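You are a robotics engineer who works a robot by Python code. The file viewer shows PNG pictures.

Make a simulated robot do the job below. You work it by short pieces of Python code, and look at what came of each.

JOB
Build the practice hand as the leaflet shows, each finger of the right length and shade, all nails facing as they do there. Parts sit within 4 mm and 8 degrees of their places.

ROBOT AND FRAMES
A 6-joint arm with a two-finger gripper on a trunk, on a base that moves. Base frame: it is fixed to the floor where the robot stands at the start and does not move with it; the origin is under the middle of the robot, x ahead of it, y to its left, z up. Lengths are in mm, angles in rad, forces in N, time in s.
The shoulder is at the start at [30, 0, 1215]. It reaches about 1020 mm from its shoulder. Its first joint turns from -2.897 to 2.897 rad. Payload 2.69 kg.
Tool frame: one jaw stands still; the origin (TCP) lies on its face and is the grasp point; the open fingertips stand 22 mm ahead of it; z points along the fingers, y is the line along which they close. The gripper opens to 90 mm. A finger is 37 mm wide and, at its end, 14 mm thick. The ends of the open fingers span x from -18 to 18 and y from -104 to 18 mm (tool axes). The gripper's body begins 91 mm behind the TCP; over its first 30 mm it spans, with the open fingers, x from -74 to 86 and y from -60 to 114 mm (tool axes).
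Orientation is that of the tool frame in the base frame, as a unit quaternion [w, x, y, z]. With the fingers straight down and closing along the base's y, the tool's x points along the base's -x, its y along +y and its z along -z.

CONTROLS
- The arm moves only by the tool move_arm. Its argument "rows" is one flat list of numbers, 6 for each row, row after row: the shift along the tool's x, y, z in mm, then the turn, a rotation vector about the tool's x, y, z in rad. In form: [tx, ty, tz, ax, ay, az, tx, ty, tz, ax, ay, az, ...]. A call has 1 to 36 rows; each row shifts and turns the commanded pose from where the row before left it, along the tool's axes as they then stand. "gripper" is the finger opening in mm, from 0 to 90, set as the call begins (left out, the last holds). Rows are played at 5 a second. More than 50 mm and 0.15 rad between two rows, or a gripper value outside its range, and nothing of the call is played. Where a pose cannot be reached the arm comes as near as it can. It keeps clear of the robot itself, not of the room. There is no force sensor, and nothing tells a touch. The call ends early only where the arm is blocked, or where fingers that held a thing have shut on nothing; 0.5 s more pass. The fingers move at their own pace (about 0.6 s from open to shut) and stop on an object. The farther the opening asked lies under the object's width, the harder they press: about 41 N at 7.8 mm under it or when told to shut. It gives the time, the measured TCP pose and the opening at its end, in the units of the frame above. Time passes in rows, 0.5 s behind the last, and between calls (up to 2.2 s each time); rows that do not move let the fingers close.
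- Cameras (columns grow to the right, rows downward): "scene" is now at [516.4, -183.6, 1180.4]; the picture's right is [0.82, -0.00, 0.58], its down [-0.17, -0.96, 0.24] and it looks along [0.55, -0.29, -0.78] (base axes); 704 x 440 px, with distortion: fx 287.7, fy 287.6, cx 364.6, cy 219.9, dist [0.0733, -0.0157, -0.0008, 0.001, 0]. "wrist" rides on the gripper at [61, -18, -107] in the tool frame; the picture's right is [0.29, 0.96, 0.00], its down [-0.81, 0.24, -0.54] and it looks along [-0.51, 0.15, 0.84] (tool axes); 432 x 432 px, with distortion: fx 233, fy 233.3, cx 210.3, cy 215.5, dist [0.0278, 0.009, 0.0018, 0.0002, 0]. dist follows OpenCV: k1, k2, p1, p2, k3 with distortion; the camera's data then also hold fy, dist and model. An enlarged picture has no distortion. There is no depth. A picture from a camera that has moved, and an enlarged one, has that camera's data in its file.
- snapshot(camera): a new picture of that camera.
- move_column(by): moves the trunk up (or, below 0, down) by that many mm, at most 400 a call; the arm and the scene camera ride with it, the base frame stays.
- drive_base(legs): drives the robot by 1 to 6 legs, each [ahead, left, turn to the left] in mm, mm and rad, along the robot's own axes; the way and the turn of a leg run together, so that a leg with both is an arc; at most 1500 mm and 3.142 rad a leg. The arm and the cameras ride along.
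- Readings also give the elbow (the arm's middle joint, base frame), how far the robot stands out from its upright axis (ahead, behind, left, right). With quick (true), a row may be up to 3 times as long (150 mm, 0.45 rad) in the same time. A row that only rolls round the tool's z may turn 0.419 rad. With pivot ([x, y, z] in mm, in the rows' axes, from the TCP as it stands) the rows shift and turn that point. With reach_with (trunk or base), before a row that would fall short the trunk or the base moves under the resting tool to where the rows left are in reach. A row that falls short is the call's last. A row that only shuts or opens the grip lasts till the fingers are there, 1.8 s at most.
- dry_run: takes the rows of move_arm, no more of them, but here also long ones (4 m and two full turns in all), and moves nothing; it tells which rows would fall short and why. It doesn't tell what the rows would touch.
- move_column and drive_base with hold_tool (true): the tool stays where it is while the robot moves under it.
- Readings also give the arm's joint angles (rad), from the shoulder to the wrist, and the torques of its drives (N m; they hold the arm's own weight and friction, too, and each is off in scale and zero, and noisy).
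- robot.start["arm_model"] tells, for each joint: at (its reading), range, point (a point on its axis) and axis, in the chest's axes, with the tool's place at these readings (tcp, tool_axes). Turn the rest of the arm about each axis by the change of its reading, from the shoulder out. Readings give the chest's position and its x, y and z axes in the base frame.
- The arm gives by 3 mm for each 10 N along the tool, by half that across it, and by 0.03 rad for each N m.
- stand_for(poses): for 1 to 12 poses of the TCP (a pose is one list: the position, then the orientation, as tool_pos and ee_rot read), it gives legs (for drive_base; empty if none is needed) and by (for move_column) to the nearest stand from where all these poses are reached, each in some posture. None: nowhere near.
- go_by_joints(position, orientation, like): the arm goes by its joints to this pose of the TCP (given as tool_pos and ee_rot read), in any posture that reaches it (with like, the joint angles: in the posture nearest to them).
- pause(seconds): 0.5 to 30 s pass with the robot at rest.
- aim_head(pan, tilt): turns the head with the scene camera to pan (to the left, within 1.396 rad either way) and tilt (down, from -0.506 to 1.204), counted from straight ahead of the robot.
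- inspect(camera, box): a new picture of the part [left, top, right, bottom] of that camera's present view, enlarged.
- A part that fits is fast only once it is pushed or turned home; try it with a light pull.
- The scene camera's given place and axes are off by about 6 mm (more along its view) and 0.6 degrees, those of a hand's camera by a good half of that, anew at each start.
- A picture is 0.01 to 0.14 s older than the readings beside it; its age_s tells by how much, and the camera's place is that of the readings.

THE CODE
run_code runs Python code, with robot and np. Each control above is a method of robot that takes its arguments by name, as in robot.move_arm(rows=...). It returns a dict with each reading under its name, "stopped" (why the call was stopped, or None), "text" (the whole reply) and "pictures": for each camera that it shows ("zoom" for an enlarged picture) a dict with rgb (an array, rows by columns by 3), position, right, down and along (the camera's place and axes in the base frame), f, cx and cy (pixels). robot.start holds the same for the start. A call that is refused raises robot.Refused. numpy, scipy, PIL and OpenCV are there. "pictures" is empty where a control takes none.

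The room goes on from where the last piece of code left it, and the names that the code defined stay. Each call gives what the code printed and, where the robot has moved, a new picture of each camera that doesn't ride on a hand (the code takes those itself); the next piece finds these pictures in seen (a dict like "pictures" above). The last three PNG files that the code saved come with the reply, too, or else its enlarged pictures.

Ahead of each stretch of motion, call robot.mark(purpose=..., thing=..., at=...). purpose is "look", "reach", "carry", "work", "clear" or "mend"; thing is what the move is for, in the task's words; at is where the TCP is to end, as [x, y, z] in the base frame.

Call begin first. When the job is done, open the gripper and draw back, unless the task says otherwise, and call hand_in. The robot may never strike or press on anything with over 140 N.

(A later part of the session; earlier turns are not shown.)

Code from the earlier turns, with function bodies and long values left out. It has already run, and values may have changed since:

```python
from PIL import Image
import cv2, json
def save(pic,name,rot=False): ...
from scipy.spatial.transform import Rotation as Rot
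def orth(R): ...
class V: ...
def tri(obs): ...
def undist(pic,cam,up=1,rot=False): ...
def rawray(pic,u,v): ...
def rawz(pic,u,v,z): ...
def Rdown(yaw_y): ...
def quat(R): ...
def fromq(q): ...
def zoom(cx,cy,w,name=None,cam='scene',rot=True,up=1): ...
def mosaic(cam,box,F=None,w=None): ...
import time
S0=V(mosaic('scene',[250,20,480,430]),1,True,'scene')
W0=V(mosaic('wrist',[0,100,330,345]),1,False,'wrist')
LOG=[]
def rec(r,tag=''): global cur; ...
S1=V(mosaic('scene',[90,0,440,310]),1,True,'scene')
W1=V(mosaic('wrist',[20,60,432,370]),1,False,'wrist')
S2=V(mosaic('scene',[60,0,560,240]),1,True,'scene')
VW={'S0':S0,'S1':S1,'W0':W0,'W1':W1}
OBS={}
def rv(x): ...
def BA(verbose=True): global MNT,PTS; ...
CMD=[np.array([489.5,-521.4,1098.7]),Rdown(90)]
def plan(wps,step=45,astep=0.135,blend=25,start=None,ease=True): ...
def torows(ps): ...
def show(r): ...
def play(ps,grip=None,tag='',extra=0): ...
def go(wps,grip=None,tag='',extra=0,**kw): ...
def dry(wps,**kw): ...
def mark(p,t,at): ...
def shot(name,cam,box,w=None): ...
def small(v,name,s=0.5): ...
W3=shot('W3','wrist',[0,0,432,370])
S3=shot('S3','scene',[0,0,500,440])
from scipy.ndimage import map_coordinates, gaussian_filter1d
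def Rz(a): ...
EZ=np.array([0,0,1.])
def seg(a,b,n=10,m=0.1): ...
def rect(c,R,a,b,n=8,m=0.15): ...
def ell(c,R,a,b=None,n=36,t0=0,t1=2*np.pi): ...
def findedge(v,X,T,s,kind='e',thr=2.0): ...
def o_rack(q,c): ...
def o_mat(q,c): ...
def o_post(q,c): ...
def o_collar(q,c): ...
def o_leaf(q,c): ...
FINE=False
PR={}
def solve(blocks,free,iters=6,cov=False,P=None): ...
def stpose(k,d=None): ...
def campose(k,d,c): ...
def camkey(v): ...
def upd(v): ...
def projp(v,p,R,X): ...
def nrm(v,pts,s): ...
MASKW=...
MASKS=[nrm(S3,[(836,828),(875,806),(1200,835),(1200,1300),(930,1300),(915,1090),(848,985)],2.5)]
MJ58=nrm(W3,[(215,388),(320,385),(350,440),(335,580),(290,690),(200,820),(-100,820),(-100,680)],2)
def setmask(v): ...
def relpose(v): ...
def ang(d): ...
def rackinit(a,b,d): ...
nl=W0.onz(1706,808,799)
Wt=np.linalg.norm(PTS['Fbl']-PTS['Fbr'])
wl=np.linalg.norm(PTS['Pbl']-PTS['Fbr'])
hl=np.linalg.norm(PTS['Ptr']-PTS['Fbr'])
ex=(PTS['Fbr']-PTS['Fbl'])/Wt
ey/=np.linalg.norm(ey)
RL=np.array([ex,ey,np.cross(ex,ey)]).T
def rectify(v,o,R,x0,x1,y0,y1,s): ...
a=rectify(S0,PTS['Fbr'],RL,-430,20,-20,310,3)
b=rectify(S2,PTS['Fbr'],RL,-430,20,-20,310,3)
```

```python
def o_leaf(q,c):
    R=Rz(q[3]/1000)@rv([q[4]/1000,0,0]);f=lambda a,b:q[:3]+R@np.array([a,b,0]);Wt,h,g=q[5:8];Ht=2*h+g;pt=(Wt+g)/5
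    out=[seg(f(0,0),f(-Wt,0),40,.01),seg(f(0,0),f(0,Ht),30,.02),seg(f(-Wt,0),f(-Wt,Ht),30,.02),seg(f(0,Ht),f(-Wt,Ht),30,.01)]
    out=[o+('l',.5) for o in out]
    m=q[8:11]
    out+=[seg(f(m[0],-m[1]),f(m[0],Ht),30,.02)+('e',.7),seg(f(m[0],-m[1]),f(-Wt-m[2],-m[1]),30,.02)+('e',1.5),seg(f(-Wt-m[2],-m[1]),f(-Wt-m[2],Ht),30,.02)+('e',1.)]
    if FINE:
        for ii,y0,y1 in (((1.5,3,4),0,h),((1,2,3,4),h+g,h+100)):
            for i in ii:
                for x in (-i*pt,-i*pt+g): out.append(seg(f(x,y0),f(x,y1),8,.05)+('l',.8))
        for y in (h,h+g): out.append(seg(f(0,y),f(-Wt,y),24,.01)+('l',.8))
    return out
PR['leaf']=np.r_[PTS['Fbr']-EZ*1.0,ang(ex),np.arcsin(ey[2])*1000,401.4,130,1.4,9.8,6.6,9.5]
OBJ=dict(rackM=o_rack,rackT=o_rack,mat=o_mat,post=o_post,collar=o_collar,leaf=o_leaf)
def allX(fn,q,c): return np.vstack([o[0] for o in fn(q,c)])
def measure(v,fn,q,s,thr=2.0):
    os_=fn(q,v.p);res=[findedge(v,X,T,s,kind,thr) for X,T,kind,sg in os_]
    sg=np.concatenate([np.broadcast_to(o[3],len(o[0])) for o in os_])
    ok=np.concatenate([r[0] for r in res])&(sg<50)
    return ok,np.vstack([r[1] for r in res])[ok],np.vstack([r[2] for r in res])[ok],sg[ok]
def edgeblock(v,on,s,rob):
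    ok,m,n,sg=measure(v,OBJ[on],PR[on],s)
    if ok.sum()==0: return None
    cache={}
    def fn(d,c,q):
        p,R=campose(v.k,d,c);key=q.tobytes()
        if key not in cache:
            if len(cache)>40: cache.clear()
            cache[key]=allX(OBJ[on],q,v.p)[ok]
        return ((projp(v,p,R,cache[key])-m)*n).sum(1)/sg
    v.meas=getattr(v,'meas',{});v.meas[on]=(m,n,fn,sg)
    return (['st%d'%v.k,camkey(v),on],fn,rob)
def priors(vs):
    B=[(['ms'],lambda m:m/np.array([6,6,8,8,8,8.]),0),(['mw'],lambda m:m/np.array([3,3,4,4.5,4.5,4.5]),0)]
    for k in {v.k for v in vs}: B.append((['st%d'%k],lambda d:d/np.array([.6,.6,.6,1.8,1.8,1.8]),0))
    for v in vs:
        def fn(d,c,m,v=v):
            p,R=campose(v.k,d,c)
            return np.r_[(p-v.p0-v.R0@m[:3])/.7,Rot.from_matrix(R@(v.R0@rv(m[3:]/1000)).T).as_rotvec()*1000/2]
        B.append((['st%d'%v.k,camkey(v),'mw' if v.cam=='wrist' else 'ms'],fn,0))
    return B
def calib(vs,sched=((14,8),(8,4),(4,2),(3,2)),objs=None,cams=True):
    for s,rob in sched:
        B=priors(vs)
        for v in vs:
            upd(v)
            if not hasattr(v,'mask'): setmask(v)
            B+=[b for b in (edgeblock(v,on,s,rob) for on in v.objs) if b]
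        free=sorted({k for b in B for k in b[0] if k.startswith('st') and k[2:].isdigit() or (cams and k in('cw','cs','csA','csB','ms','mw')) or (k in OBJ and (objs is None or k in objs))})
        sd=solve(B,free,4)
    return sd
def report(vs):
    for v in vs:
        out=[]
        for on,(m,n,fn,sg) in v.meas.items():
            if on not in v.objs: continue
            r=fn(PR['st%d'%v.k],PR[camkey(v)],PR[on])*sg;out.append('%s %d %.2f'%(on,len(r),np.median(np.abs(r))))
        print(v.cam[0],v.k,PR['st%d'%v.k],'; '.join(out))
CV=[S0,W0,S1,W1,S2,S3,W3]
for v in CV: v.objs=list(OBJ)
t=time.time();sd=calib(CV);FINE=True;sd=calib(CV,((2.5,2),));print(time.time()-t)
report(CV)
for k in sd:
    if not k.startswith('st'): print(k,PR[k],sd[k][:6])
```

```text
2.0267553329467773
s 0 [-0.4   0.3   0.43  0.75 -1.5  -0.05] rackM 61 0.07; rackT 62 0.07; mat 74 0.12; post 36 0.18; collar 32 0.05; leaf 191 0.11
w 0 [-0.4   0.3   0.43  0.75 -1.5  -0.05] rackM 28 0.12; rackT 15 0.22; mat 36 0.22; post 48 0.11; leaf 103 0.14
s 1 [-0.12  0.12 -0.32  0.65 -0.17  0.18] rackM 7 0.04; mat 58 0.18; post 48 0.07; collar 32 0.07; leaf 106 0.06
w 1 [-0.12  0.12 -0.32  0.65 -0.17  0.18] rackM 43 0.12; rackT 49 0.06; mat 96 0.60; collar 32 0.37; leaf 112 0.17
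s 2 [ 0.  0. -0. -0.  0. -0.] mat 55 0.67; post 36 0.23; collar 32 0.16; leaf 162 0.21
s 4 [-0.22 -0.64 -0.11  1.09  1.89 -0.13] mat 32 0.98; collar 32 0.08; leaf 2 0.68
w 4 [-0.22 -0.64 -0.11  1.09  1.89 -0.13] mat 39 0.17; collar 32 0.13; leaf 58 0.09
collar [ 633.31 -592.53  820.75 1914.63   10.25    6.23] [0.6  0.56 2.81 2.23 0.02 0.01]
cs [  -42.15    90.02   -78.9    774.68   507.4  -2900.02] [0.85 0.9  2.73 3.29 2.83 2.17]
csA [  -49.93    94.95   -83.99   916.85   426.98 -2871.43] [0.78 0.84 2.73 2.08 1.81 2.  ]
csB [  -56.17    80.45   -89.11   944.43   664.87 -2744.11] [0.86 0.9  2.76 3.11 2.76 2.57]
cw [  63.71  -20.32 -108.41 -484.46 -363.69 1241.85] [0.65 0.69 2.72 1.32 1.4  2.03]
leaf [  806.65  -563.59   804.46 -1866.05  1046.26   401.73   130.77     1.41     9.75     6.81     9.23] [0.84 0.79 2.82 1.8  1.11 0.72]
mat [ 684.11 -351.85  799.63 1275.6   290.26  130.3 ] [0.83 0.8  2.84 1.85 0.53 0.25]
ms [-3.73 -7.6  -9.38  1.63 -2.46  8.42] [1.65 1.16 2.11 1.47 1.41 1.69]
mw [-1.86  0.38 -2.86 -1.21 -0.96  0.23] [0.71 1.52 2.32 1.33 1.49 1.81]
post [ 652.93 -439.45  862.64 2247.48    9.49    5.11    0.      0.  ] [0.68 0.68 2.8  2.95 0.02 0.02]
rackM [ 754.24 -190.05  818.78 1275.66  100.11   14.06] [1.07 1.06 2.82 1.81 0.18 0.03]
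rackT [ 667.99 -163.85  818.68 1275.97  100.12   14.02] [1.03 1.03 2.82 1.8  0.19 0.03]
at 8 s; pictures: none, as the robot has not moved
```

```python
PR['post'][4:]=[8.7,4.7,1.3,1.3];PR['post'][2]=863.1
sd=calib(CV,((2.5,1),(2,1),(2,2)));print(PR['post'],PR['collar'],PR['cw'],PR['cs']);report(CV)
import copy
def toolview(v):
    t=copy.copy(v);c=PR[camkey(v)];t.p=c[:3].copy();t.R=rv(c[3:]/1000)@v.Q;return t
def crop(v,c,w,h=None,s=1,curves=(),name=None,pts=()):
    h=h or w;x0=c[0]-w/2;y0=c[1]-h/2
    M=np.array([[s,0,-x0*s],[0,s,-y0*s]]);im=cv2.warpAffine(v.im,M,(int(w*s),int(h*s)),flags=cv2.INTER_CUBIC)
    for X,col in curves:
        for u in (v.proj(np.atleast_2d(X))-[x0,y0])*s:
            if np.abs(u).max()<1e4: cv2.circle(im,(int(u[0]*16),int(u[1]*16)),18,col,-1,cv2.LINE_AA,4)
    for U,col in pts:
        for u in (np.atleast_2d(U)-[x0,y0])*s: cv2.circle(im,(int(u[0]*16),int(u[1]*16)),18,col,-1,cv2.LINE_AA,4)
    if name: Image.fromarray(im).save(name)
    return im
def sheet(ims,name):
    h=max(i.shape[0] for i in ims);Image.fromarray(np.hstack([np.pad(i,((0,h-i.shape[0]),(0,4),(0,0))) for i in ims])).save(name)
tw,ts=toolview(W0),toolview(S3)
tm=copy.copy(ts);Mi=np.diag([-1,1,1.]);tm.p=Mi@ts.p;tm.R=Mi@ts.R
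print('back corner',tri([(tw,(1390,430)),(tm,(843*2.5,830*2.5))]))
for z in (18,22,26): print(z,[tw.onz(*uv,z) for uv in ((1308,416),(1322,408),(1390,430),(1222,650))],ts.onz(843*2.5,830*2.5,z))
def ony(v,u,w,y):
    d=v.ray(u,w);return v.p+d*(y-v.p[1])/d[1]
for y in (-1,0,1,2): print(y,[ony(tw,*uv,y) for uv in ((1308,416),(1222,650),(1350,815),(1214,1110))])
G=(0,255,0);RD=(255,0,0);CY=(0,255,255)
grid=np.array([[x,0,z] for x in np.arange(-18,19,2) for z in (22,0,-20)]+[[x,0,z] for x in (-18,0,18) for z in np.arange(-20,22,2)],float)
sheet([crop(toolview(W3),(1310,1340),450,850,1,[(grid,G)]),crop(toolview(W3),(540,1100),450,850,1),crop(ts,(2300,2400),550,850,1)],'a.png')
```

```text
[ 652.1  -439.95  863.7  2249.37    8.46    4.6     1.41    1.73] [ 632.98 -592.65  820.84 1915.45   10.22    6.22] [  63.39  -20.77 -107.83 -484.41 -363.01 1241.51] [  -42.1     89.48   -78.04   774.24   508.93 -2900.72]
s 0 [-0.45  0.26  0.23  0.56 -1.83 -0.33] rackM 60 0.07; rackT 61 0.08; mat 72 0.19; post 48 0.35; collar 32 0.17; leaf 190 0.07
w 0 [-0.45  0.26  0.23  0.56 -1.83 -0.33] rackM 28 0.18; rackT 15 0.19; mat 35 0.43; post 45 0.52; leaf 103 0.13
s 1 [-0.01  0.18 -0.22  0.8   0.33  0.08] rackM 7 0.16; mat 64 0.28; post 19 0.50; collar 32 0.09; leaf 106 0.05
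w 1 [-0.01  0.18 -0.22  0.8   0.33  0.08] rackM 41 0.10; rackT 48 0.10; mat 89 0.53; collar 32 0.32; leaf 112 0.14
s 2 [ 0.  0. -0.  0. -0. -0.] mat 55 0.43; post 31 0.27; collar 32 0.12; leaf 180 0.10
s 4 [-0.25 -0.58 -0.01  0.94  1.8   0.24] mat 32 0.99; collar 32 0.05; leaf 1 0.10
w 4 [-0.25 -0.58 -0.01  0.94  1.8   0.24] mat 39 0.18; collar 32 0.12; leaf 59 0.12
back corner (array([15.91,  9.57, 27.9 ]), array([0.26, 0.26]))
18 [array([18.2 , -0.57, 18.  ]), array([19.34,  0.44, 18.  ]), array([19.12,  7.35, 18.  ]), array([-8.92, -1.09, 18.  ])] [-18.6   17.11  18.  ]
22 [array([16.76,  0.07, 22.  ]), array([17.94,  1.12, 22.  ]), array([17.71,  8.24, 22.  ]), array([-11.22,  -0.47,  22.  ])] [-17.62  14.1   22.  ]
26 [array([15.32,  0.71, 26.  ]), array([16.53,  1.79, 26.  ]), array([16.31,  9.14, 26.  ]), array([-13.52,   0.16,  26.  ])] [-16.64  11.09  26.  ]
-1 [array([19.15, -1.  , 15.34]), array([-9.27, -1.  , 18.6 ]), array([ 19.04,  -1.  , -45.08]), array([ -8.5 ,  -1.  , -43.33])]
0 [array([16.91,  0.  , 21.58]), array([-12.94,   0.  ,  25.  ]), array([ 16.8 ,   0.  , -41.91]), array([-12.14,   0.  , -40.07])]
1 [array([14.67,  1.  , 27.81]), array([-16.62,   1.  ,  31.4 ]), array([ 14.56,   1.  , -38.73]), array([-15.78,   1.  , -36.8 ])]
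2 [array([12.44,  2.  , 34.04]), array([-20.3 ,   2.  ,  37.79]), array([ 12.31,   2.  , -35.56]), array([-19.42,   2.  , -33.54])]
at 8 s; pictures: a.png
```

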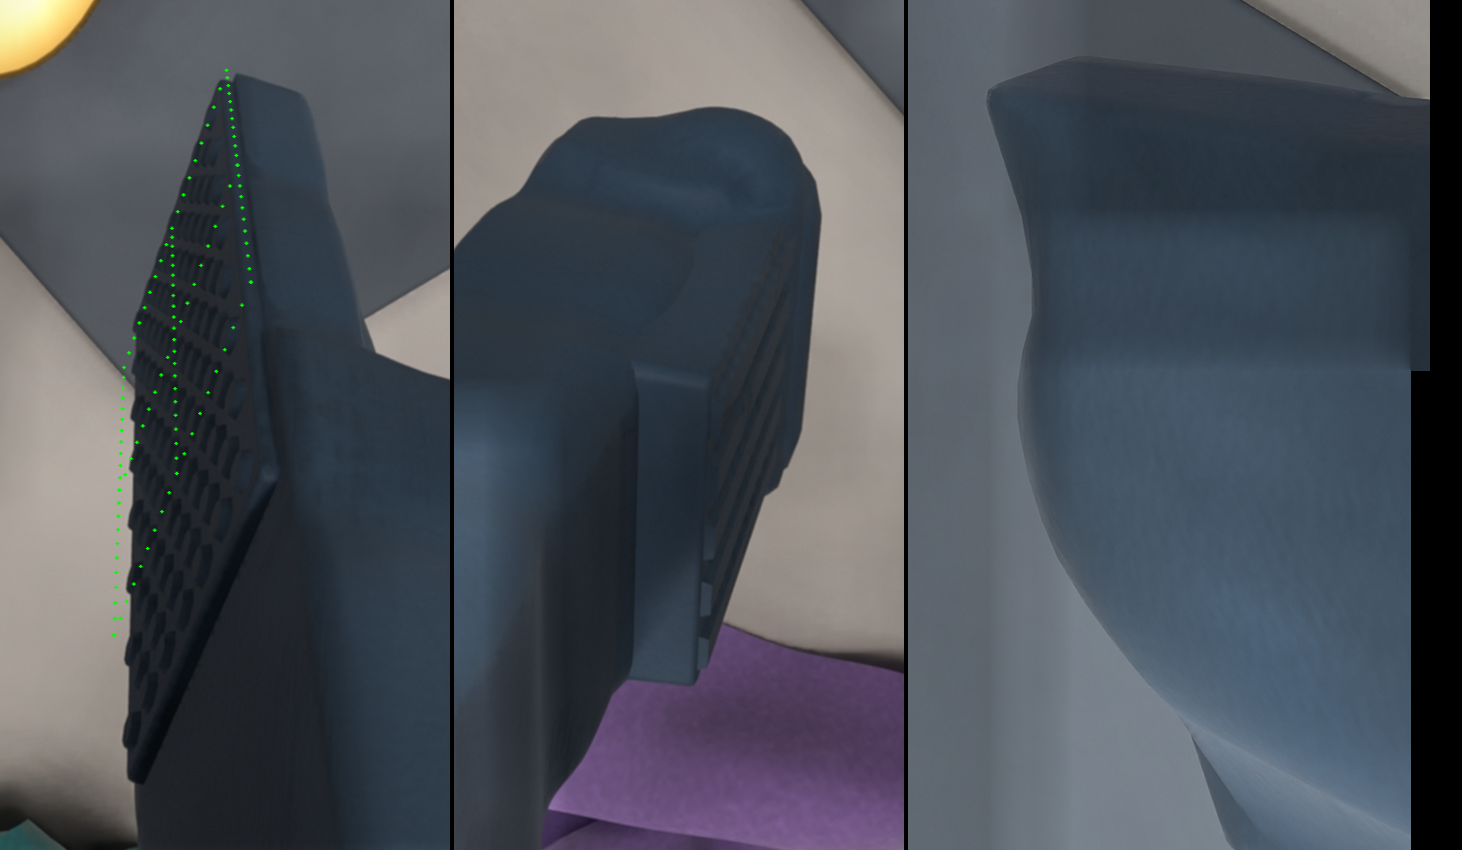

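```python
def mirror(t):
    m=copy.copy(t);m.p=Mi@t.p;m.R=Mi@t.R;return m
def sym(t,a,b): return tri([(t,a),(mirror(t),b)])
def onx(v,u,w,x):
    d=v.ray(u,w);return v.p+d*(x-v.p[0])/d[0]
t3=toolview(W3)
print('fixed',sym(tw,(1308,416),(1222,650)),sym(tw,(1350,815),(1214,1110)))
print('58 rear',sym(t3,(567,1050),(556,1359)),'front',sym(t3,(651,900),(626,1168)))
print('90 rear',sym(tw,(207,434),(238,762)))
for x in (12,14,16): print(x,'58',[onx(t3,*uv,x) for uv in ((567,1050),(651,900),(581,782),(670,850),(682,890))],'\n  90',[onx(tw,*uv,x) for uv in ((207,434),(192,242),(80,115),(207,188),(226,238))])
ims=[]
for v in (S0,W0,S1,S2):
    ims.append(crop(v,v.proj(PR['post'][:3]),180,180,2.2,[(allX(o_post,PR['post'],v.p),RD)]))
sheet(ims,'a.png')
```

```text
fixed (array([14.65,  0.74, 27.92]), array([0.28, 0.28])) (array([ 14.27,   0.86, -38.24]), array([0.28, 0.28]))
58 rear (array([ 13.54, -53.5 , -19.64]), array([0.12, 0.12])) front (array([ 13.47, -58.25,   9.04]), array([0.19, 0.19]))
90 rear (array([ 13.05, -72.91, -25.99]), array([0.06, 0.06]))
12 58 [array([ 12.  , -54.62, -16.97]), array([ 12.  , -59.17,  12.54]), array([ 12. , -74.4,  36.5]), array([ 12.  , -61.85,  25.27]), array([ 12.  , -57.86,  16.62])] 
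  90 [array([ 12.  , -73.95, -24.25]), array([ 12.  , -90.93,   2.95]), array([  12.  , -111.42,   22.14]), array([ 12.  , -96.35,  14.1 ]), array([ 12.  , -89.83,   5.37])]
14 58 [array([ 14. , -53.3, -20.5]), array([ 14.  , -57.67,   7.86]), array([ 14.  , -72.31,  30.88]), array([ 14.  , -60.25,  20.09]), array([ 14.  , -56.42,  11.77])] 
  90 [array([ 14.  , -71.88, -27.5 ]), array([ 14.  , -88.2 ,  -1.36]), array([  14.  , -107.89,   17.08]), array([ 14.  , -93.41,   9.36]), array([ 14.  , -87.14,   0.96])]
16 58 [array([ 16.  , -51.99, -24.04]), array([ 16.  , -56.18,   3.17]), array([ 16.  , -70.22,  25.27]), array([ 16.  , -58.65,  14.91]), array([ 16.  , -54.97,   6.93])] 
  90 [array([ 16.  , -69.81, -30.75]), array([ 16.  , -85.47,  -5.67]), array([  16.  , -104.37,   12.03]), array([ 16.  , -90.46,   4.61]), array([ 16.  , -84.45,  -3.44])]
at 8 s; pictures: a.png
```

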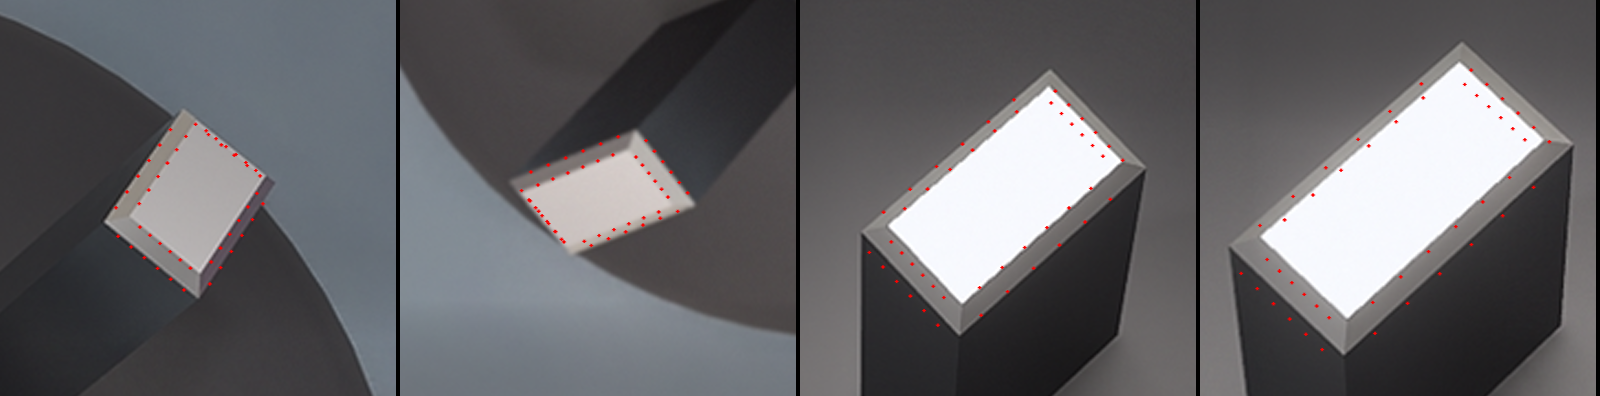

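```python
def T_(n): return tri([(VW[v],OBS[v][n]) for v in OBS if n in OBS[v]])[0]
c4=[T_('pt%d'%i) for i in (1,2,3,4)];print(c4,T_('pb1'),T_('pb2'),T_('Mc'))
PR['post']=np.r_[np.mean(c4,0)+EZ*1.3,ang(c4[1]-c4[2]),8.7,4.7,1.3,1.3]
sd=calib(CV,((2,1),(1.5,1),(2,2)));print(PR['post'],PR['collar'],PR['cw'],PR['cs'],PR['mat']);report(CV)
Rc=Rz(PR['collar'][3]/1000);cc=PR['collar'][:3]
cur_=[(ell(cc-EZ*1.5,Rc,28.5,20,90)[0],G),(ell(cc-EZ*20,Rc,28.5,20,90)[0],CY)]
sheet([crop(W3,W3.proj(cc),420,420,1.3,cur_),crop(S3,S3.proj(cc),560,760,.72,cur_),crop(S0,S0.proj(cc-EZ*10),260,260,2,cur_)],'a.png')
t3=toolview(W3)
print(sym(t3,(682,890),(665,1105)))
def bright(im,g=0.6): return (255*(im/255.)**g).astype(np.uint8)
sheet([bright(crop(W3,(540,1050),400,640,1.4)),bright(crop(W0,(150,430),300,720,1.25))],'b.png')
```

```text
[array([ 650.94, -428.93,  861.85]), array([ 641.8 , -436.52,  861.5 ]), array([ 654.34, -452.14,  861.41]), array([ 663.6 , -444.73,  861.29])] [ 650.98 -429.15  817.12] [ 641.62 -436.42  817.58] [ 710.95 -282.25  802.07]
[ 652.85 -440.2   863.12 2249.62    8.55    4.55    1.51    1.57] [ 633.32 -592.28  821.13 1916.02   10.23    6.23] [  63.84  -20.31 -108.68 -484.57 -363.35 1240.66] [  -41.61    90.2    -78.77   776.31   509.32 -2900.93] [ 683.92 -351.68  800.16 1276.87  290.06  129.96]
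s 0 [-0.47  0.24  0.43  0.67 -1.21 -0.08] rackM 60 0.08; rackT 61 0.07; mat 72 0.13; post 48 0.05; collar 32 0.08; leaf 190 0.04
w 0 [-0.47  0.24  0.43  0.67 -1.21 -0.08] rackM 28 0.11; rackT 15 0.21; mat 37 0.28; post 42 0.14; leaf 103 0.11
s 1 [ 0.05  0.22 -0.25  0.35  0.04  0.09] rackM 7 0.03; mat 64 0.09; post 48 0.05; collar 32 0.08; leaf 106 0.05
w 1 [ 0.05  0.22 -0.25  0.35  0.04  0.09] rackM 41 0.14; rackT 48 0.06; mat 95 0.76; collar 32 0.33; leaf 112 0.12
s 2 [ 0.  0. -0.  0. -0. -0.] mat 55 0.10; post 48 0.07; collar 32 0.11; leaf 180 0.06
s 4 [-0.29 -0.56 -0.18  0.75  1.36 -0.02] mat 32 0.76; collar 32 0.05; leaf 1 0.06
w 4 [-0.29 -0.56 -0.18  0.75  1.36 -0.02] mat 39 0.18; collar 32 0.09; leaf 59 0.08
(array([ 11.34, -58.05,  18.24]), array([0.1, 0.1]))
at 8 s; pictures: a.png, b.png
```

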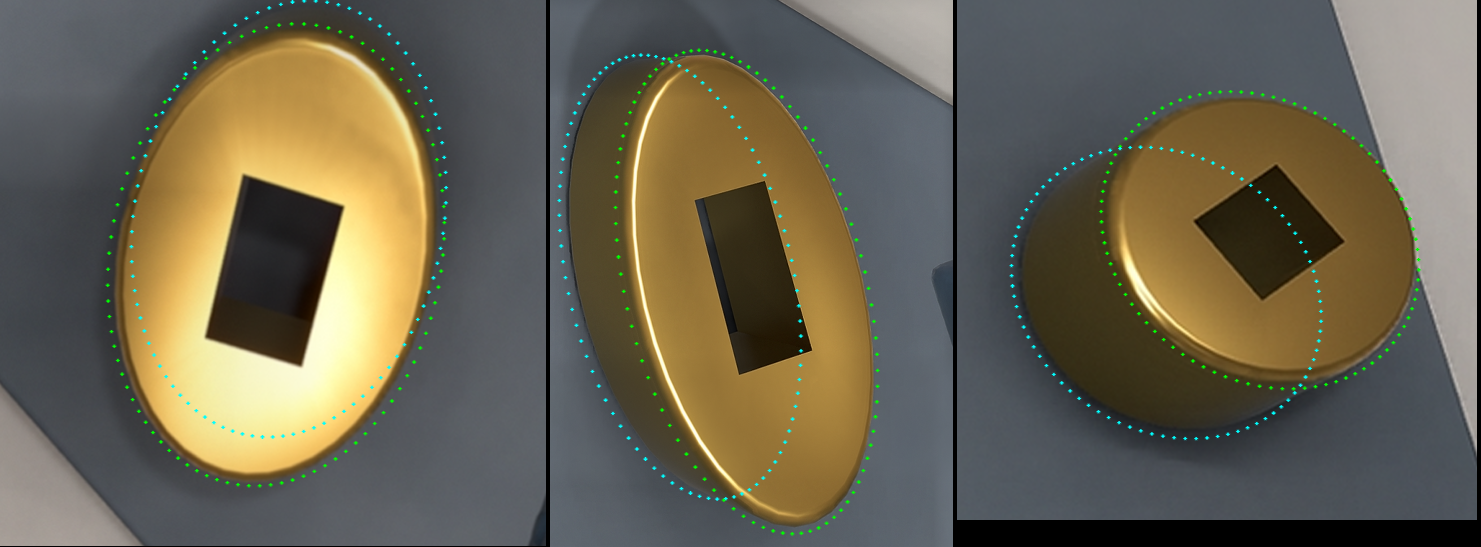

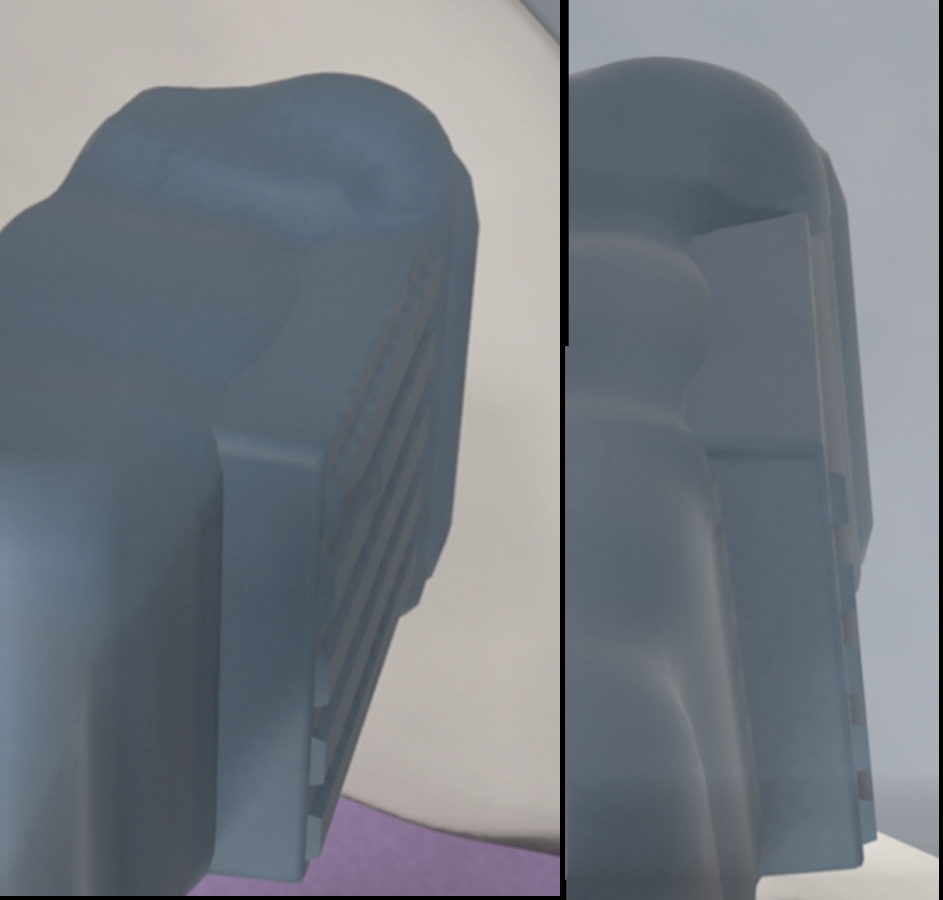

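```python
_pri=priors
def priors(vs): return _pri(vs)+[(['cw'],lambda c:np.array([(c[2]+108.68)/0.02]),0)]
PADY=1.2;TIPZ=27.1
def sync(k=None):
    k=len(LOG)-1 if k is None else k
    p,R=stpose(k);print('sync: true-cmd',CMD[1].T@(p-CMD[0]),Rot.from_matrix(CMD[1].T@R).as_rotvec()*1000);CMD[0],CMD[1]=p,R
sync(4)
Rc=Rdown(np.degrees(PR['collar'][3]/1000)-90);cc=PR['collar'][:3]
g=cc+Rc[:,1]*(19-PADY);g[2]=831.5
mark('reach','gold wrist collar',g)
go([(g+Rc[:,1]*3+EZ*24,Rc,35),(g+Rc[:,1]*1.0,Rc,14)],tag='at collar')
r=play([],grip=29,extra=1,tag='grip collar')
def quick(name='a.png'):
    q=robot.snapshot(camera='wrist')['pictures']['wrist'];Image.fromarray(q['rgb']).resize((648,648),Image.LANCZOS).save(name)
W5=shot('W5','wrist',[90,110,250,290]);upd(W5);small(W5,'a.png',.7)
```

```text
sync: true-cmd [ 0.76  0.42 -1.62] [ 0.53  3.95 -0.15]
t 9.4 pos [649.0, -586.3, 831.6] err(tool) [ 0.32 -2.02 -0.1 ] mrad [ 3.27 -2.3   4.23] w 58.2 stop None 
  tq [1.55, -32.35, 1.47, -8.83, -0.09, 0.22, -0.31] q [0.515, 1.201, 0.0, 1.206, -0.005, 0.731, 0.717] trunk [-283.0, 257.0]
t 10.7 pos [649.4, -586.2, 831.6] err(tool) [ 0.28 -1.61 -0.1 ] mrad [2.79 0.49 2.6 ] w 35.9 stop None 
  tq [0.98, -33.26, 1.31, -8.54, 0.08, 0.0, -0.28] q [0.517, 1.203, 0.0, 1.203, 0.0, 0.735, 0.712] trunk [-283.0, 257.0]
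at 11 s; pictures: scene, a.png
```

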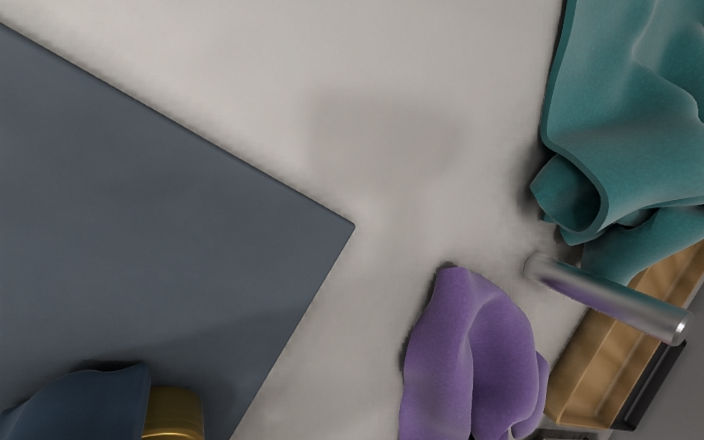

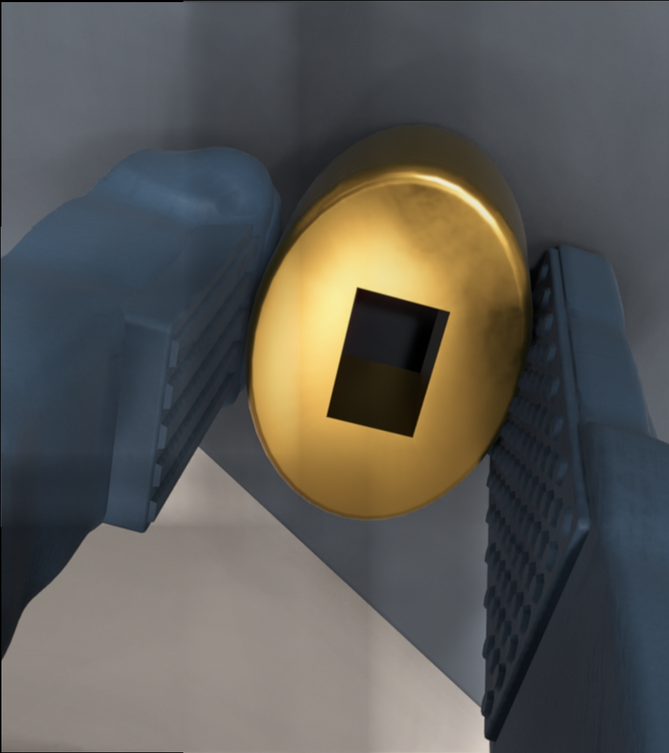

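```python
def curve(ctrl,R1,r0=0.0,r1=1.0,vmax=42,v0=12,v1=8,acc=14,amax=0.13,R0=None,turn=None):
    """B-spline through CMD .. ctrl[-1]; turn between arclength fractions r0..r1"""
    from scipy.interpolate import BSpline
    C=np.array([CMD[0]]+[np.array(c,float) for c in ctrl]);k=min(2,len(C)-1)
    kn=np.r_[[0]*k,np.linspace(0,1,len(C)-k+1),[1]*k];u=np.linspace(0,1,1500);X=BSpline(kn,C,k)(u)
    s=np.r_[0,np.cumsum(np.linalg.norm(np.diff(X,axis=0),axis=1))];L=s[-1]
    Ra=CMD[1];w=Rot.from_matrix(Ra.T@R1).as_rotvec()
    a=r0 if r0>1 else r0*L;b=L+r1 if r1<0 else r1*L
    f=np.clip((s-a)/(b-a),0,1);f=0.5*f+0.5*f*f*(3-2*f)
    if turn is None: Rf=lambda x:Ra@rv(w*x);tot=np.linalg.norm(w)
    else:
        w2=Rot.from_matrix((Rz(turn)@Ra).T@R1).as_rotvec();Rf=lambda x:Rz(turn*x)@Ra@rv(w2*x);tot=np.hypot(turn,np.linalg.norm(w2))*1.05
    df=np.gradient(f,s+np.arange(len(s))*1e-9)*tot
    v=np.minimum(vmax,amax/np.maximum(df,1e-9));v[0]=min(v[0],v0);v[-1]=min(v[-1],v1);ds=np.diff(s)
    for i in range(1,len(s)): v[i]=min(v[i],np.sqrt(v[i-1]**2+2*acc*ds[i-1]))
    for i in range(len(s)-2,-1,-1): v[i]=min(v[i],np.sqrt(v[i+1]**2+2*acc*.6*ds[i]))
    t=np.r_[0,np.cumsum(ds/(.5*(v[1:]+v[:-1])))];n=int(np.ceil(t[-1]));ts=np.linspace(0,t[-1],n+1)[1:]
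    return [(np.array([np.interp(x,t,X[:,j]) for j in range(3)]),Rf(np.interp(x,t,f))) for x in ts]
Rp=Rdown(np.degrees(PR['post'][3]/1000)-90);pp=PR['post'][:3].copy()
h=pp+Rp[:,1]*(19-PADY-.5);h[2]=863.1+31.3+12
ps=curve([CMD[0]+EZ*95,h+EZ*25,h],Rp,r0=15,r1=-20)
print(np.array([p for p,R in ps]))
mark('carry','gold wrist collar',[h[0],h[1],849])
r=play(ps,tag='collar over post')
W6=shot('W6','wrist',[0,0,432,370]);S6=shot('S6','scene',[0,0,500,440])
small(W6,'a.png',.4);small(S6,'b.png',0.3)
```

```text
[[ 651.09 -585.09  850.13]
 [ 651.75 -578.36  881.61]
 [ 654.06 -554.7   914.58]
 [ 657.81 -516.36  928.36]
 [ 661.36 -480.04  928.86]
 [ 664.09 -452.09  925.38]
 [ 665.85 -434.06  917.02]
 [ 666.31 -429.34  906.4 ]]
t 12.7 pos [664.8, -428.4, 905.3] err(tool) [ 1.68 -0.59  1.1 ] mrad [3.53 2.75 5.8 ] w 29.0 stop None 
  tq [1.48, -30.47, 1.67, -8.13, 0.04, 0.02, -0.35] q [0.283, 0.972, 0.0, 1.48, -0.005, 0.689, 0.618] trunk [-283.0, 257.0]
at 13 s; pictures: scene, a.png, b.png
```

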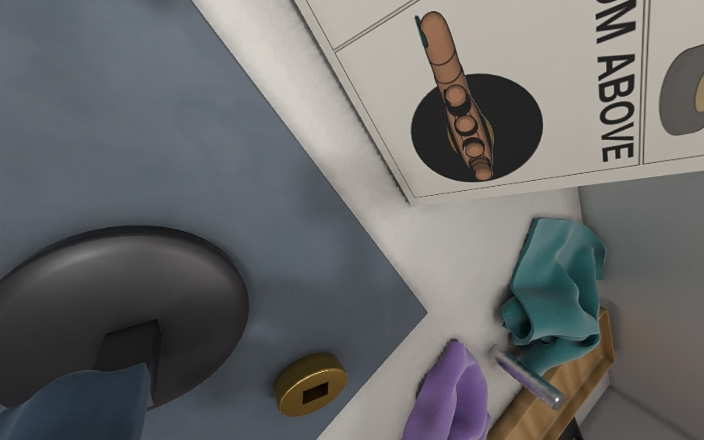

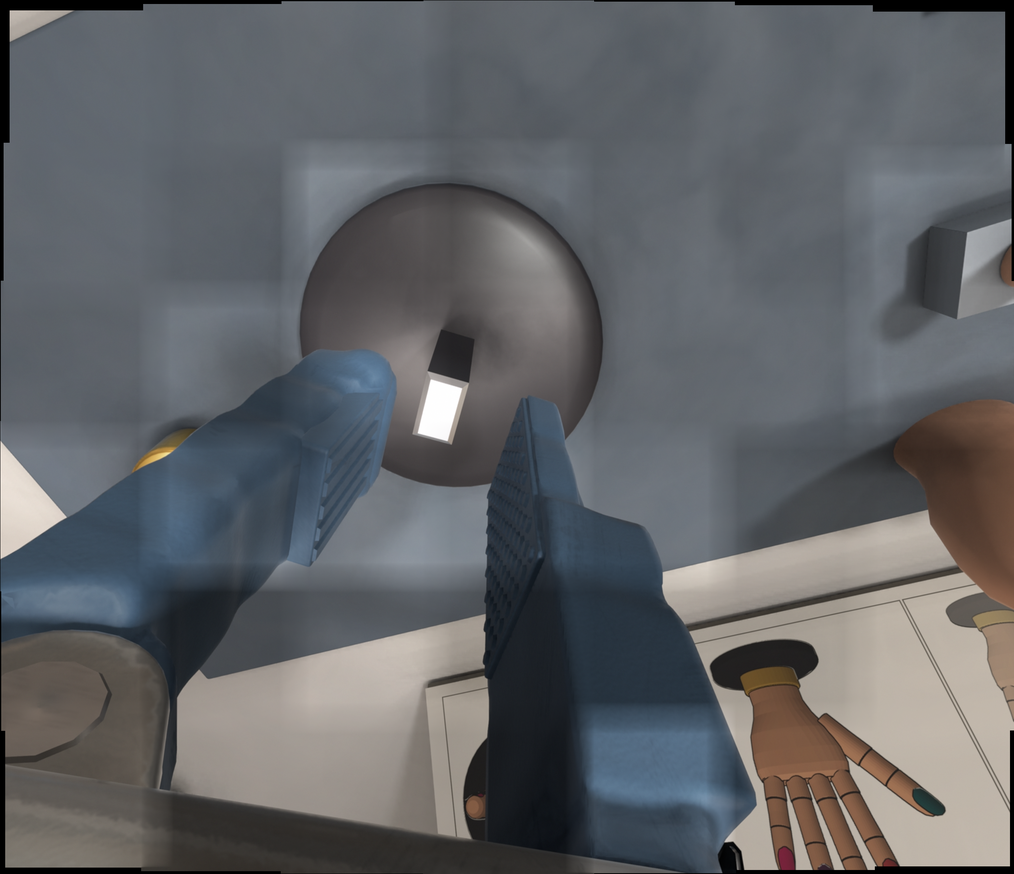

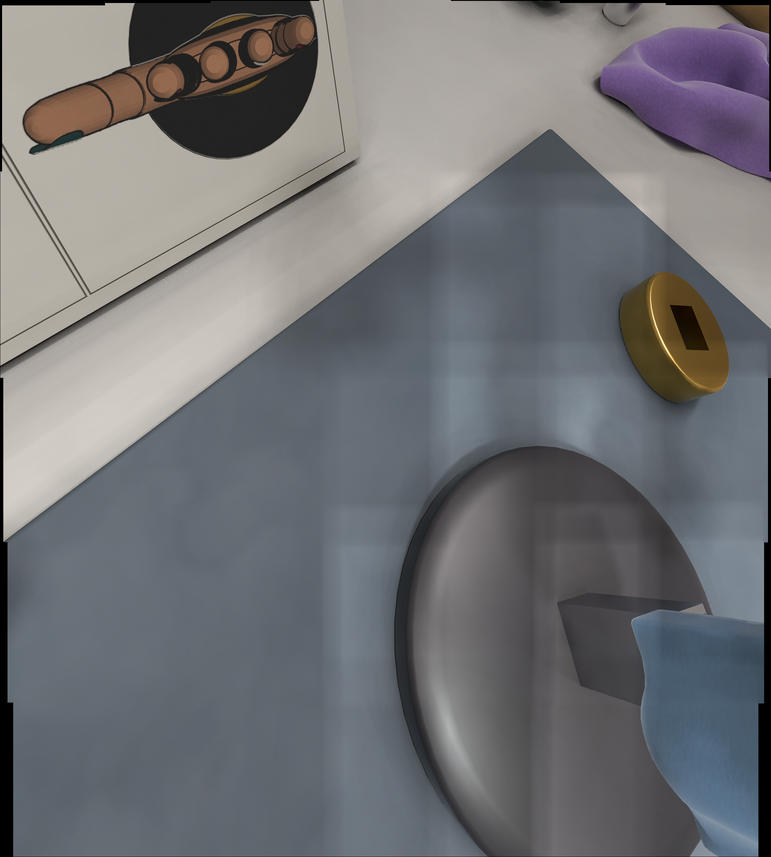

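```python
for v in (W6,S6): v.objs=['rackM','rackT','mat','post','leaf']
FINE=False;calib([W6,S6],((16,8),(8,4),(4,2)),objs=[],cams=False);FINE=True
CV+=[W6,S6];sd=calib(CV,((3,2),(2.5,2),(2,2)));report([W6,S6])
for k in ('cw','cs','post','collar','mat','ms','mw'): print(k,PR[k],sd[k][:6])
OBJ['collar2']=o_collar;PR['collar2']=PR['collar'].copy()
c4=[S6.onz(u/.3,v/.3,PR['collar'][2]) for u,v in ((670,305),(692,306),(709,351),(686,349))]
PR['collar2'][:3]=np.mean(c4,0);PR['collar2'][3]=ang(c4[3]-c4[0])
def fitobj(vs,on,sched=((10,5),(5,2),(3,2)),prior=None):
    q0=PR[on].copy()
    for s,rob in sched:
        B=[b for b in (edgeblock(v,on,s,rob) for v in vs) if b]
        if prior is not None: B.append(([on],lambda q:(q-q0)/np.array(prior),0))
        sd=solve(B,[on],5)
    return sd[on]
fitobj([S6],'collar2',prior=[5,5,.1,100,.05,.05]);print(PR['collar2'])
t5=toolview(W5);t6=toolview(W6)
for z in (10,11,12):
    c4=np.array([t5.onz(u/.7,v/.7,z) for u,v in ((357,287),(450,311),(413,437),(327,416))]);print(z,c4.mean(0),np.linalg.norm(c4-np.roll(c4,1,0),axis=1))
sheet([bright(crop(W6,(880,1140),400,640,1.4)),bright(crop(W5,(300,480),400,640,1.4)),bright(crop(W5,(760,620),400,640,1.4))],'b.png')
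```

```text
w 7 [ 0.09 -0.32  0.3   2.22 -3.68  5.29] rackM 6 0.36; mat 20 0.90; post 34 0.17; leaf 48 0.15
s 7 [ 0.09 -0.32  0.3   2.22 -3.68  5.29] mat 16 0.91; post 1 0.84; leaf 16 0.07
cw [  63.52  -20.78 -108.68 -486.42 -361.51 1239.33] [0.58 0.58 0.02 1.16 1.17 1.87]
cs [  -42.26    90.72   -78.84   772.97   511.69 -2903.7 ] [0.71 0.7  0.26 2.12 1.84 1.87]
post [ 652.83 -440.09  863.3  2250.17    8.55    4.55    1.5     1.56] [0.57 0.56 0.48 2.44 0.02 0.01]
collar [ 633.29 -592.16  821.18 1916.16   10.23    6.23] [0.5  0.46 0.53 2.14 0.02 0.01]
mat [ 683.92 -351.6   800.05 1276.77  290.06  129.92] [0.71 0.66 0.58 1.74 0.45 0.22]
ms [-4.51 -7.53 -9.42  2.98 -1.22  6.2 ] [0.6  0.64 0.56 1.32 1.21 1.58]
mw [-2.07  0.53 -2.5  -1.28  2.12 -1.08] [0.6  0.55 0.5  1.16 1.32 1.67]
[ 636.45 -569.16  821.17 2145.8    10.22    6.21]
10 [ -1.5  -17.75  10.  ] [20.48 12.52 20.58 12.49]
11 [ -2.05 -17.73  11.  ] [20.66 12.63 20.75 12.59]
12 [ -2.6 -17.7  12. ] [20.83 12.73 20.93 12.7 ]
at 13 s; pictures: b.png
```

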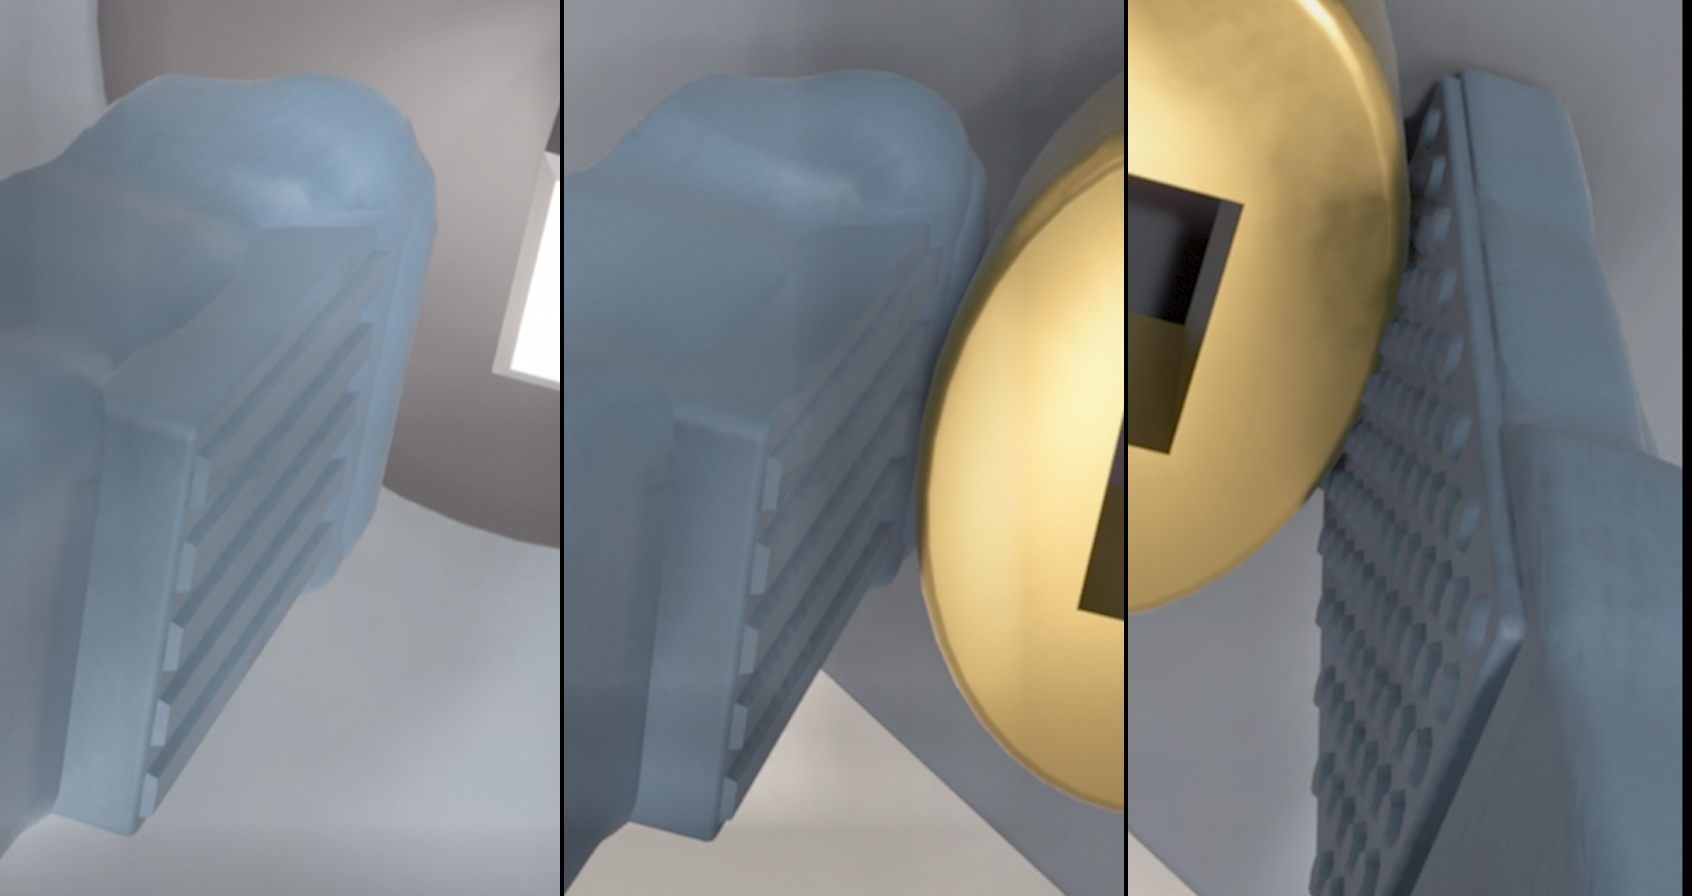

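```python
t3=toolview(W3);tw=toolview(W0)
f6=lambda x,y:(680+x/1.4,820+y/1.4);f5=lambda x,y:(100+(x-564)/1.4,160+y/1.4);f3=lambda x,y:(340+x/1.4,730+y/1.4);f0=lambda x,y:((x-564)/1.25,70+y/1.25)
print('29 rear',sym(t6,f6(197,430),f6(136,835))[0],'rib front',sym(t6,f6(390,252),f6(326,556))[0],'rib rear',sym(t6,f6(211,462),f6(152,816))[0],'tip',sym(t6,f6(437,222),f6(383,486))[0])
print('36 rear',sym(t5,f5(768,432),f5(714,841))[0],'rib front',sym(t5,f5(943,246),f5(886,552))[0],'rib rear',sym(t5,f5(782,460),f5(731,820))[0],'tip',onx(t5,*f5(986,215),11.3))
print('58 rear',sym(t3,f3(322,456),f3(303,882))[0],'tip',sym(t3,f3(479,224),f3(452,524))[0])
print('90 rear',sym(tw,f0(824,455),f0(862,866))[0],'tip',sym(tw,f0(847,205),f0(873,522))[0])
print('front base corner',onx(t6,*f6(375,229),13.4),onx(t5,*f5(927,225),13.4),onx(tw,*f0(806,214),13.4))
print('fixed',sym(tw,(1308,416),(1222,650))[0],sym(tw,(1350,815),(1214,1110))[0])
for x in (14,16,18):
    print(x,[onx(t5,*f5(*uv),x)[1:] for uv in ((965,135),(930,88),(865,68),(790,80),(725,75),(640,120))])
for t_,r_ in LOG[3:]: print(t_,r_['joint torques'])
```

```text
29 rear [ 13.3  -35.77 -21.49] rib front [ 11.72 -31.22   9.43] rib rear [ 11.69 -34.97 -21.45] tip [ 10.62 -29.23  18.94]
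36 rear [ 13.32 -39.78 -20.9 ] rib front [ 11.69 -37.61  10.71] rib rear [ 11.79 -39.04 -20.6 ] tip [ 11.3  -36.21  18.57]
58 rear [ 13.34 -52.96 -20.75] tip [ 11.26 -58.03  17.6 ]
90 rear [ 13.09 -72.53 -26.85] tip [ 11.59 -90.36   6.08]
front base corner [ 13.4  -32.28   8.4 ] [ 13.4  -38.5    9.27] [ 13.4  -88.62  -0.78]
fixed [14.68  1.17 27.32] [ 14.3    1.18 -38.97]
14 [array([-39.35,  24.8 ]), array([-43.33,  31.98]), array([-48.05,  32.19]), array([-51.57,  25.61]), array([-55.2 ,  23.09]), array([-56.93,  11.53])]
16 [array([-38.6 ,  19.41]), array([-42.42,  26.3 ]), array([-46.95,  26.5 ]), array([-50.33,  20.19]), array([-53.81,  17.77]), array([-55.47,   6.67])]
18 [array([-37.85,  14.02]), array([-41.51,  20.62]), array([-45.84,  20.81]), array([-49.08,  14.77]), array([-52.42,  12.44]), array([-54.01,   1.82])]
hover collar [2.05, -31.33, 1.44, -9.68, -0.02, 0.14, -0.26]
head [1.04, -32.17, 1.58, -8.95, 0.03, 0.03, -0.28]
at collar [1.55, -32.35, 1.47, -8.83, -0.09, 0.22, -0.31]
grip collar [0.98, -33.26, 1.31, -8.54, 0.08, 0.0, -0.28]
collar over post [1.48, -30.47, 1.67, -8.13, 0.04, 0.02, -0.35]
at 13 s; pictures: none, as the robot has not moved
```

```python
def overlay(v,name=None,s=.4,objs=None):
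    return crop(v,(v.im.shape[1]/2,v.im.shape[0]/2),v.im.shape[1],v.im.shape[0],s,[(allX(OBJ[o],PR[o],v.p),RD) for o in (objs or v.objs)],name)
def freefit(v,sched=((25,10),(14,6),(8,3),(4,2),(2.5,2))):
    global FINE
    for s,rob in sched:
        FINE=s<3
        M=[(allX(OBJ[on],PR[on],v.p),)+measure(v,OBJ[on],PR[on],s) for on in v.objs]
        X=np.vstack([m[0][m[1]] for m in M]);U=np.vstack([m[2] for m in M]);N=np.vstack([m[3] for m in M]);sg=np.concatenate([m[4] for m in M])
        P={'d':np.zeros(6)};R=v.R@v.Q.T
        fn=lambda d:((projp(v,v.p+d[:3],rv(d[3:]/1000)@R,X)-U)*N).sum(1)/sg
        sd=solve([(['d'],fn,rob),(['d'],lambda d:d/np.array([2,2,2,6,6,6]),0)],['d'],8,P=P);r=fn(P['d'])*sg
        v.p=v.p+P['d'][:3];v.R=rv(P['d'][3:]/1000)@v.R
    print([int(m[1].sum()) for m in M],np.median(np.abs(r)),sd['d'])
for v in (W6,S6): freefit(v)
def rel(w,s): return w.R.T@(s.p-w.p),Rot.from_matrix(w.R.T@s.R).as_rotvec()*1000
print(rel(W3,S3),rel(W6,S6),[r_['head pan, tilt'] for t_,r_ in LOG])
sheet([overlay(W6,s=.33),overlay(S6,s=.3)],'a.png')
```

```text
[10, 0, 20, 39, 52] 0.0964950652900391 [0.03 0.06 0.05 0.28 0.21 0.11]
[0, 0, 33, 2, 44] 0.2525258926660014 [0.18 0.35 0.42 2.09 0.93 0.94]
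(array([75.92, 96.72, 96.87]), array([  719.93,   129.54, -2802.98])) (array([75.87, 97.06, 95.91]), array([  716.73,   125.87, -2801.3 ])) [[-0.618, 0.298], [-0.618, 0.298], [-0.668, 0.478], [-0.668, 0.478], [-0.52, 0.351], [-0.52, 0.351], [-0.52, 0.351], [-0.52, 0.351]]
at 13 s; pictures: a.png
```

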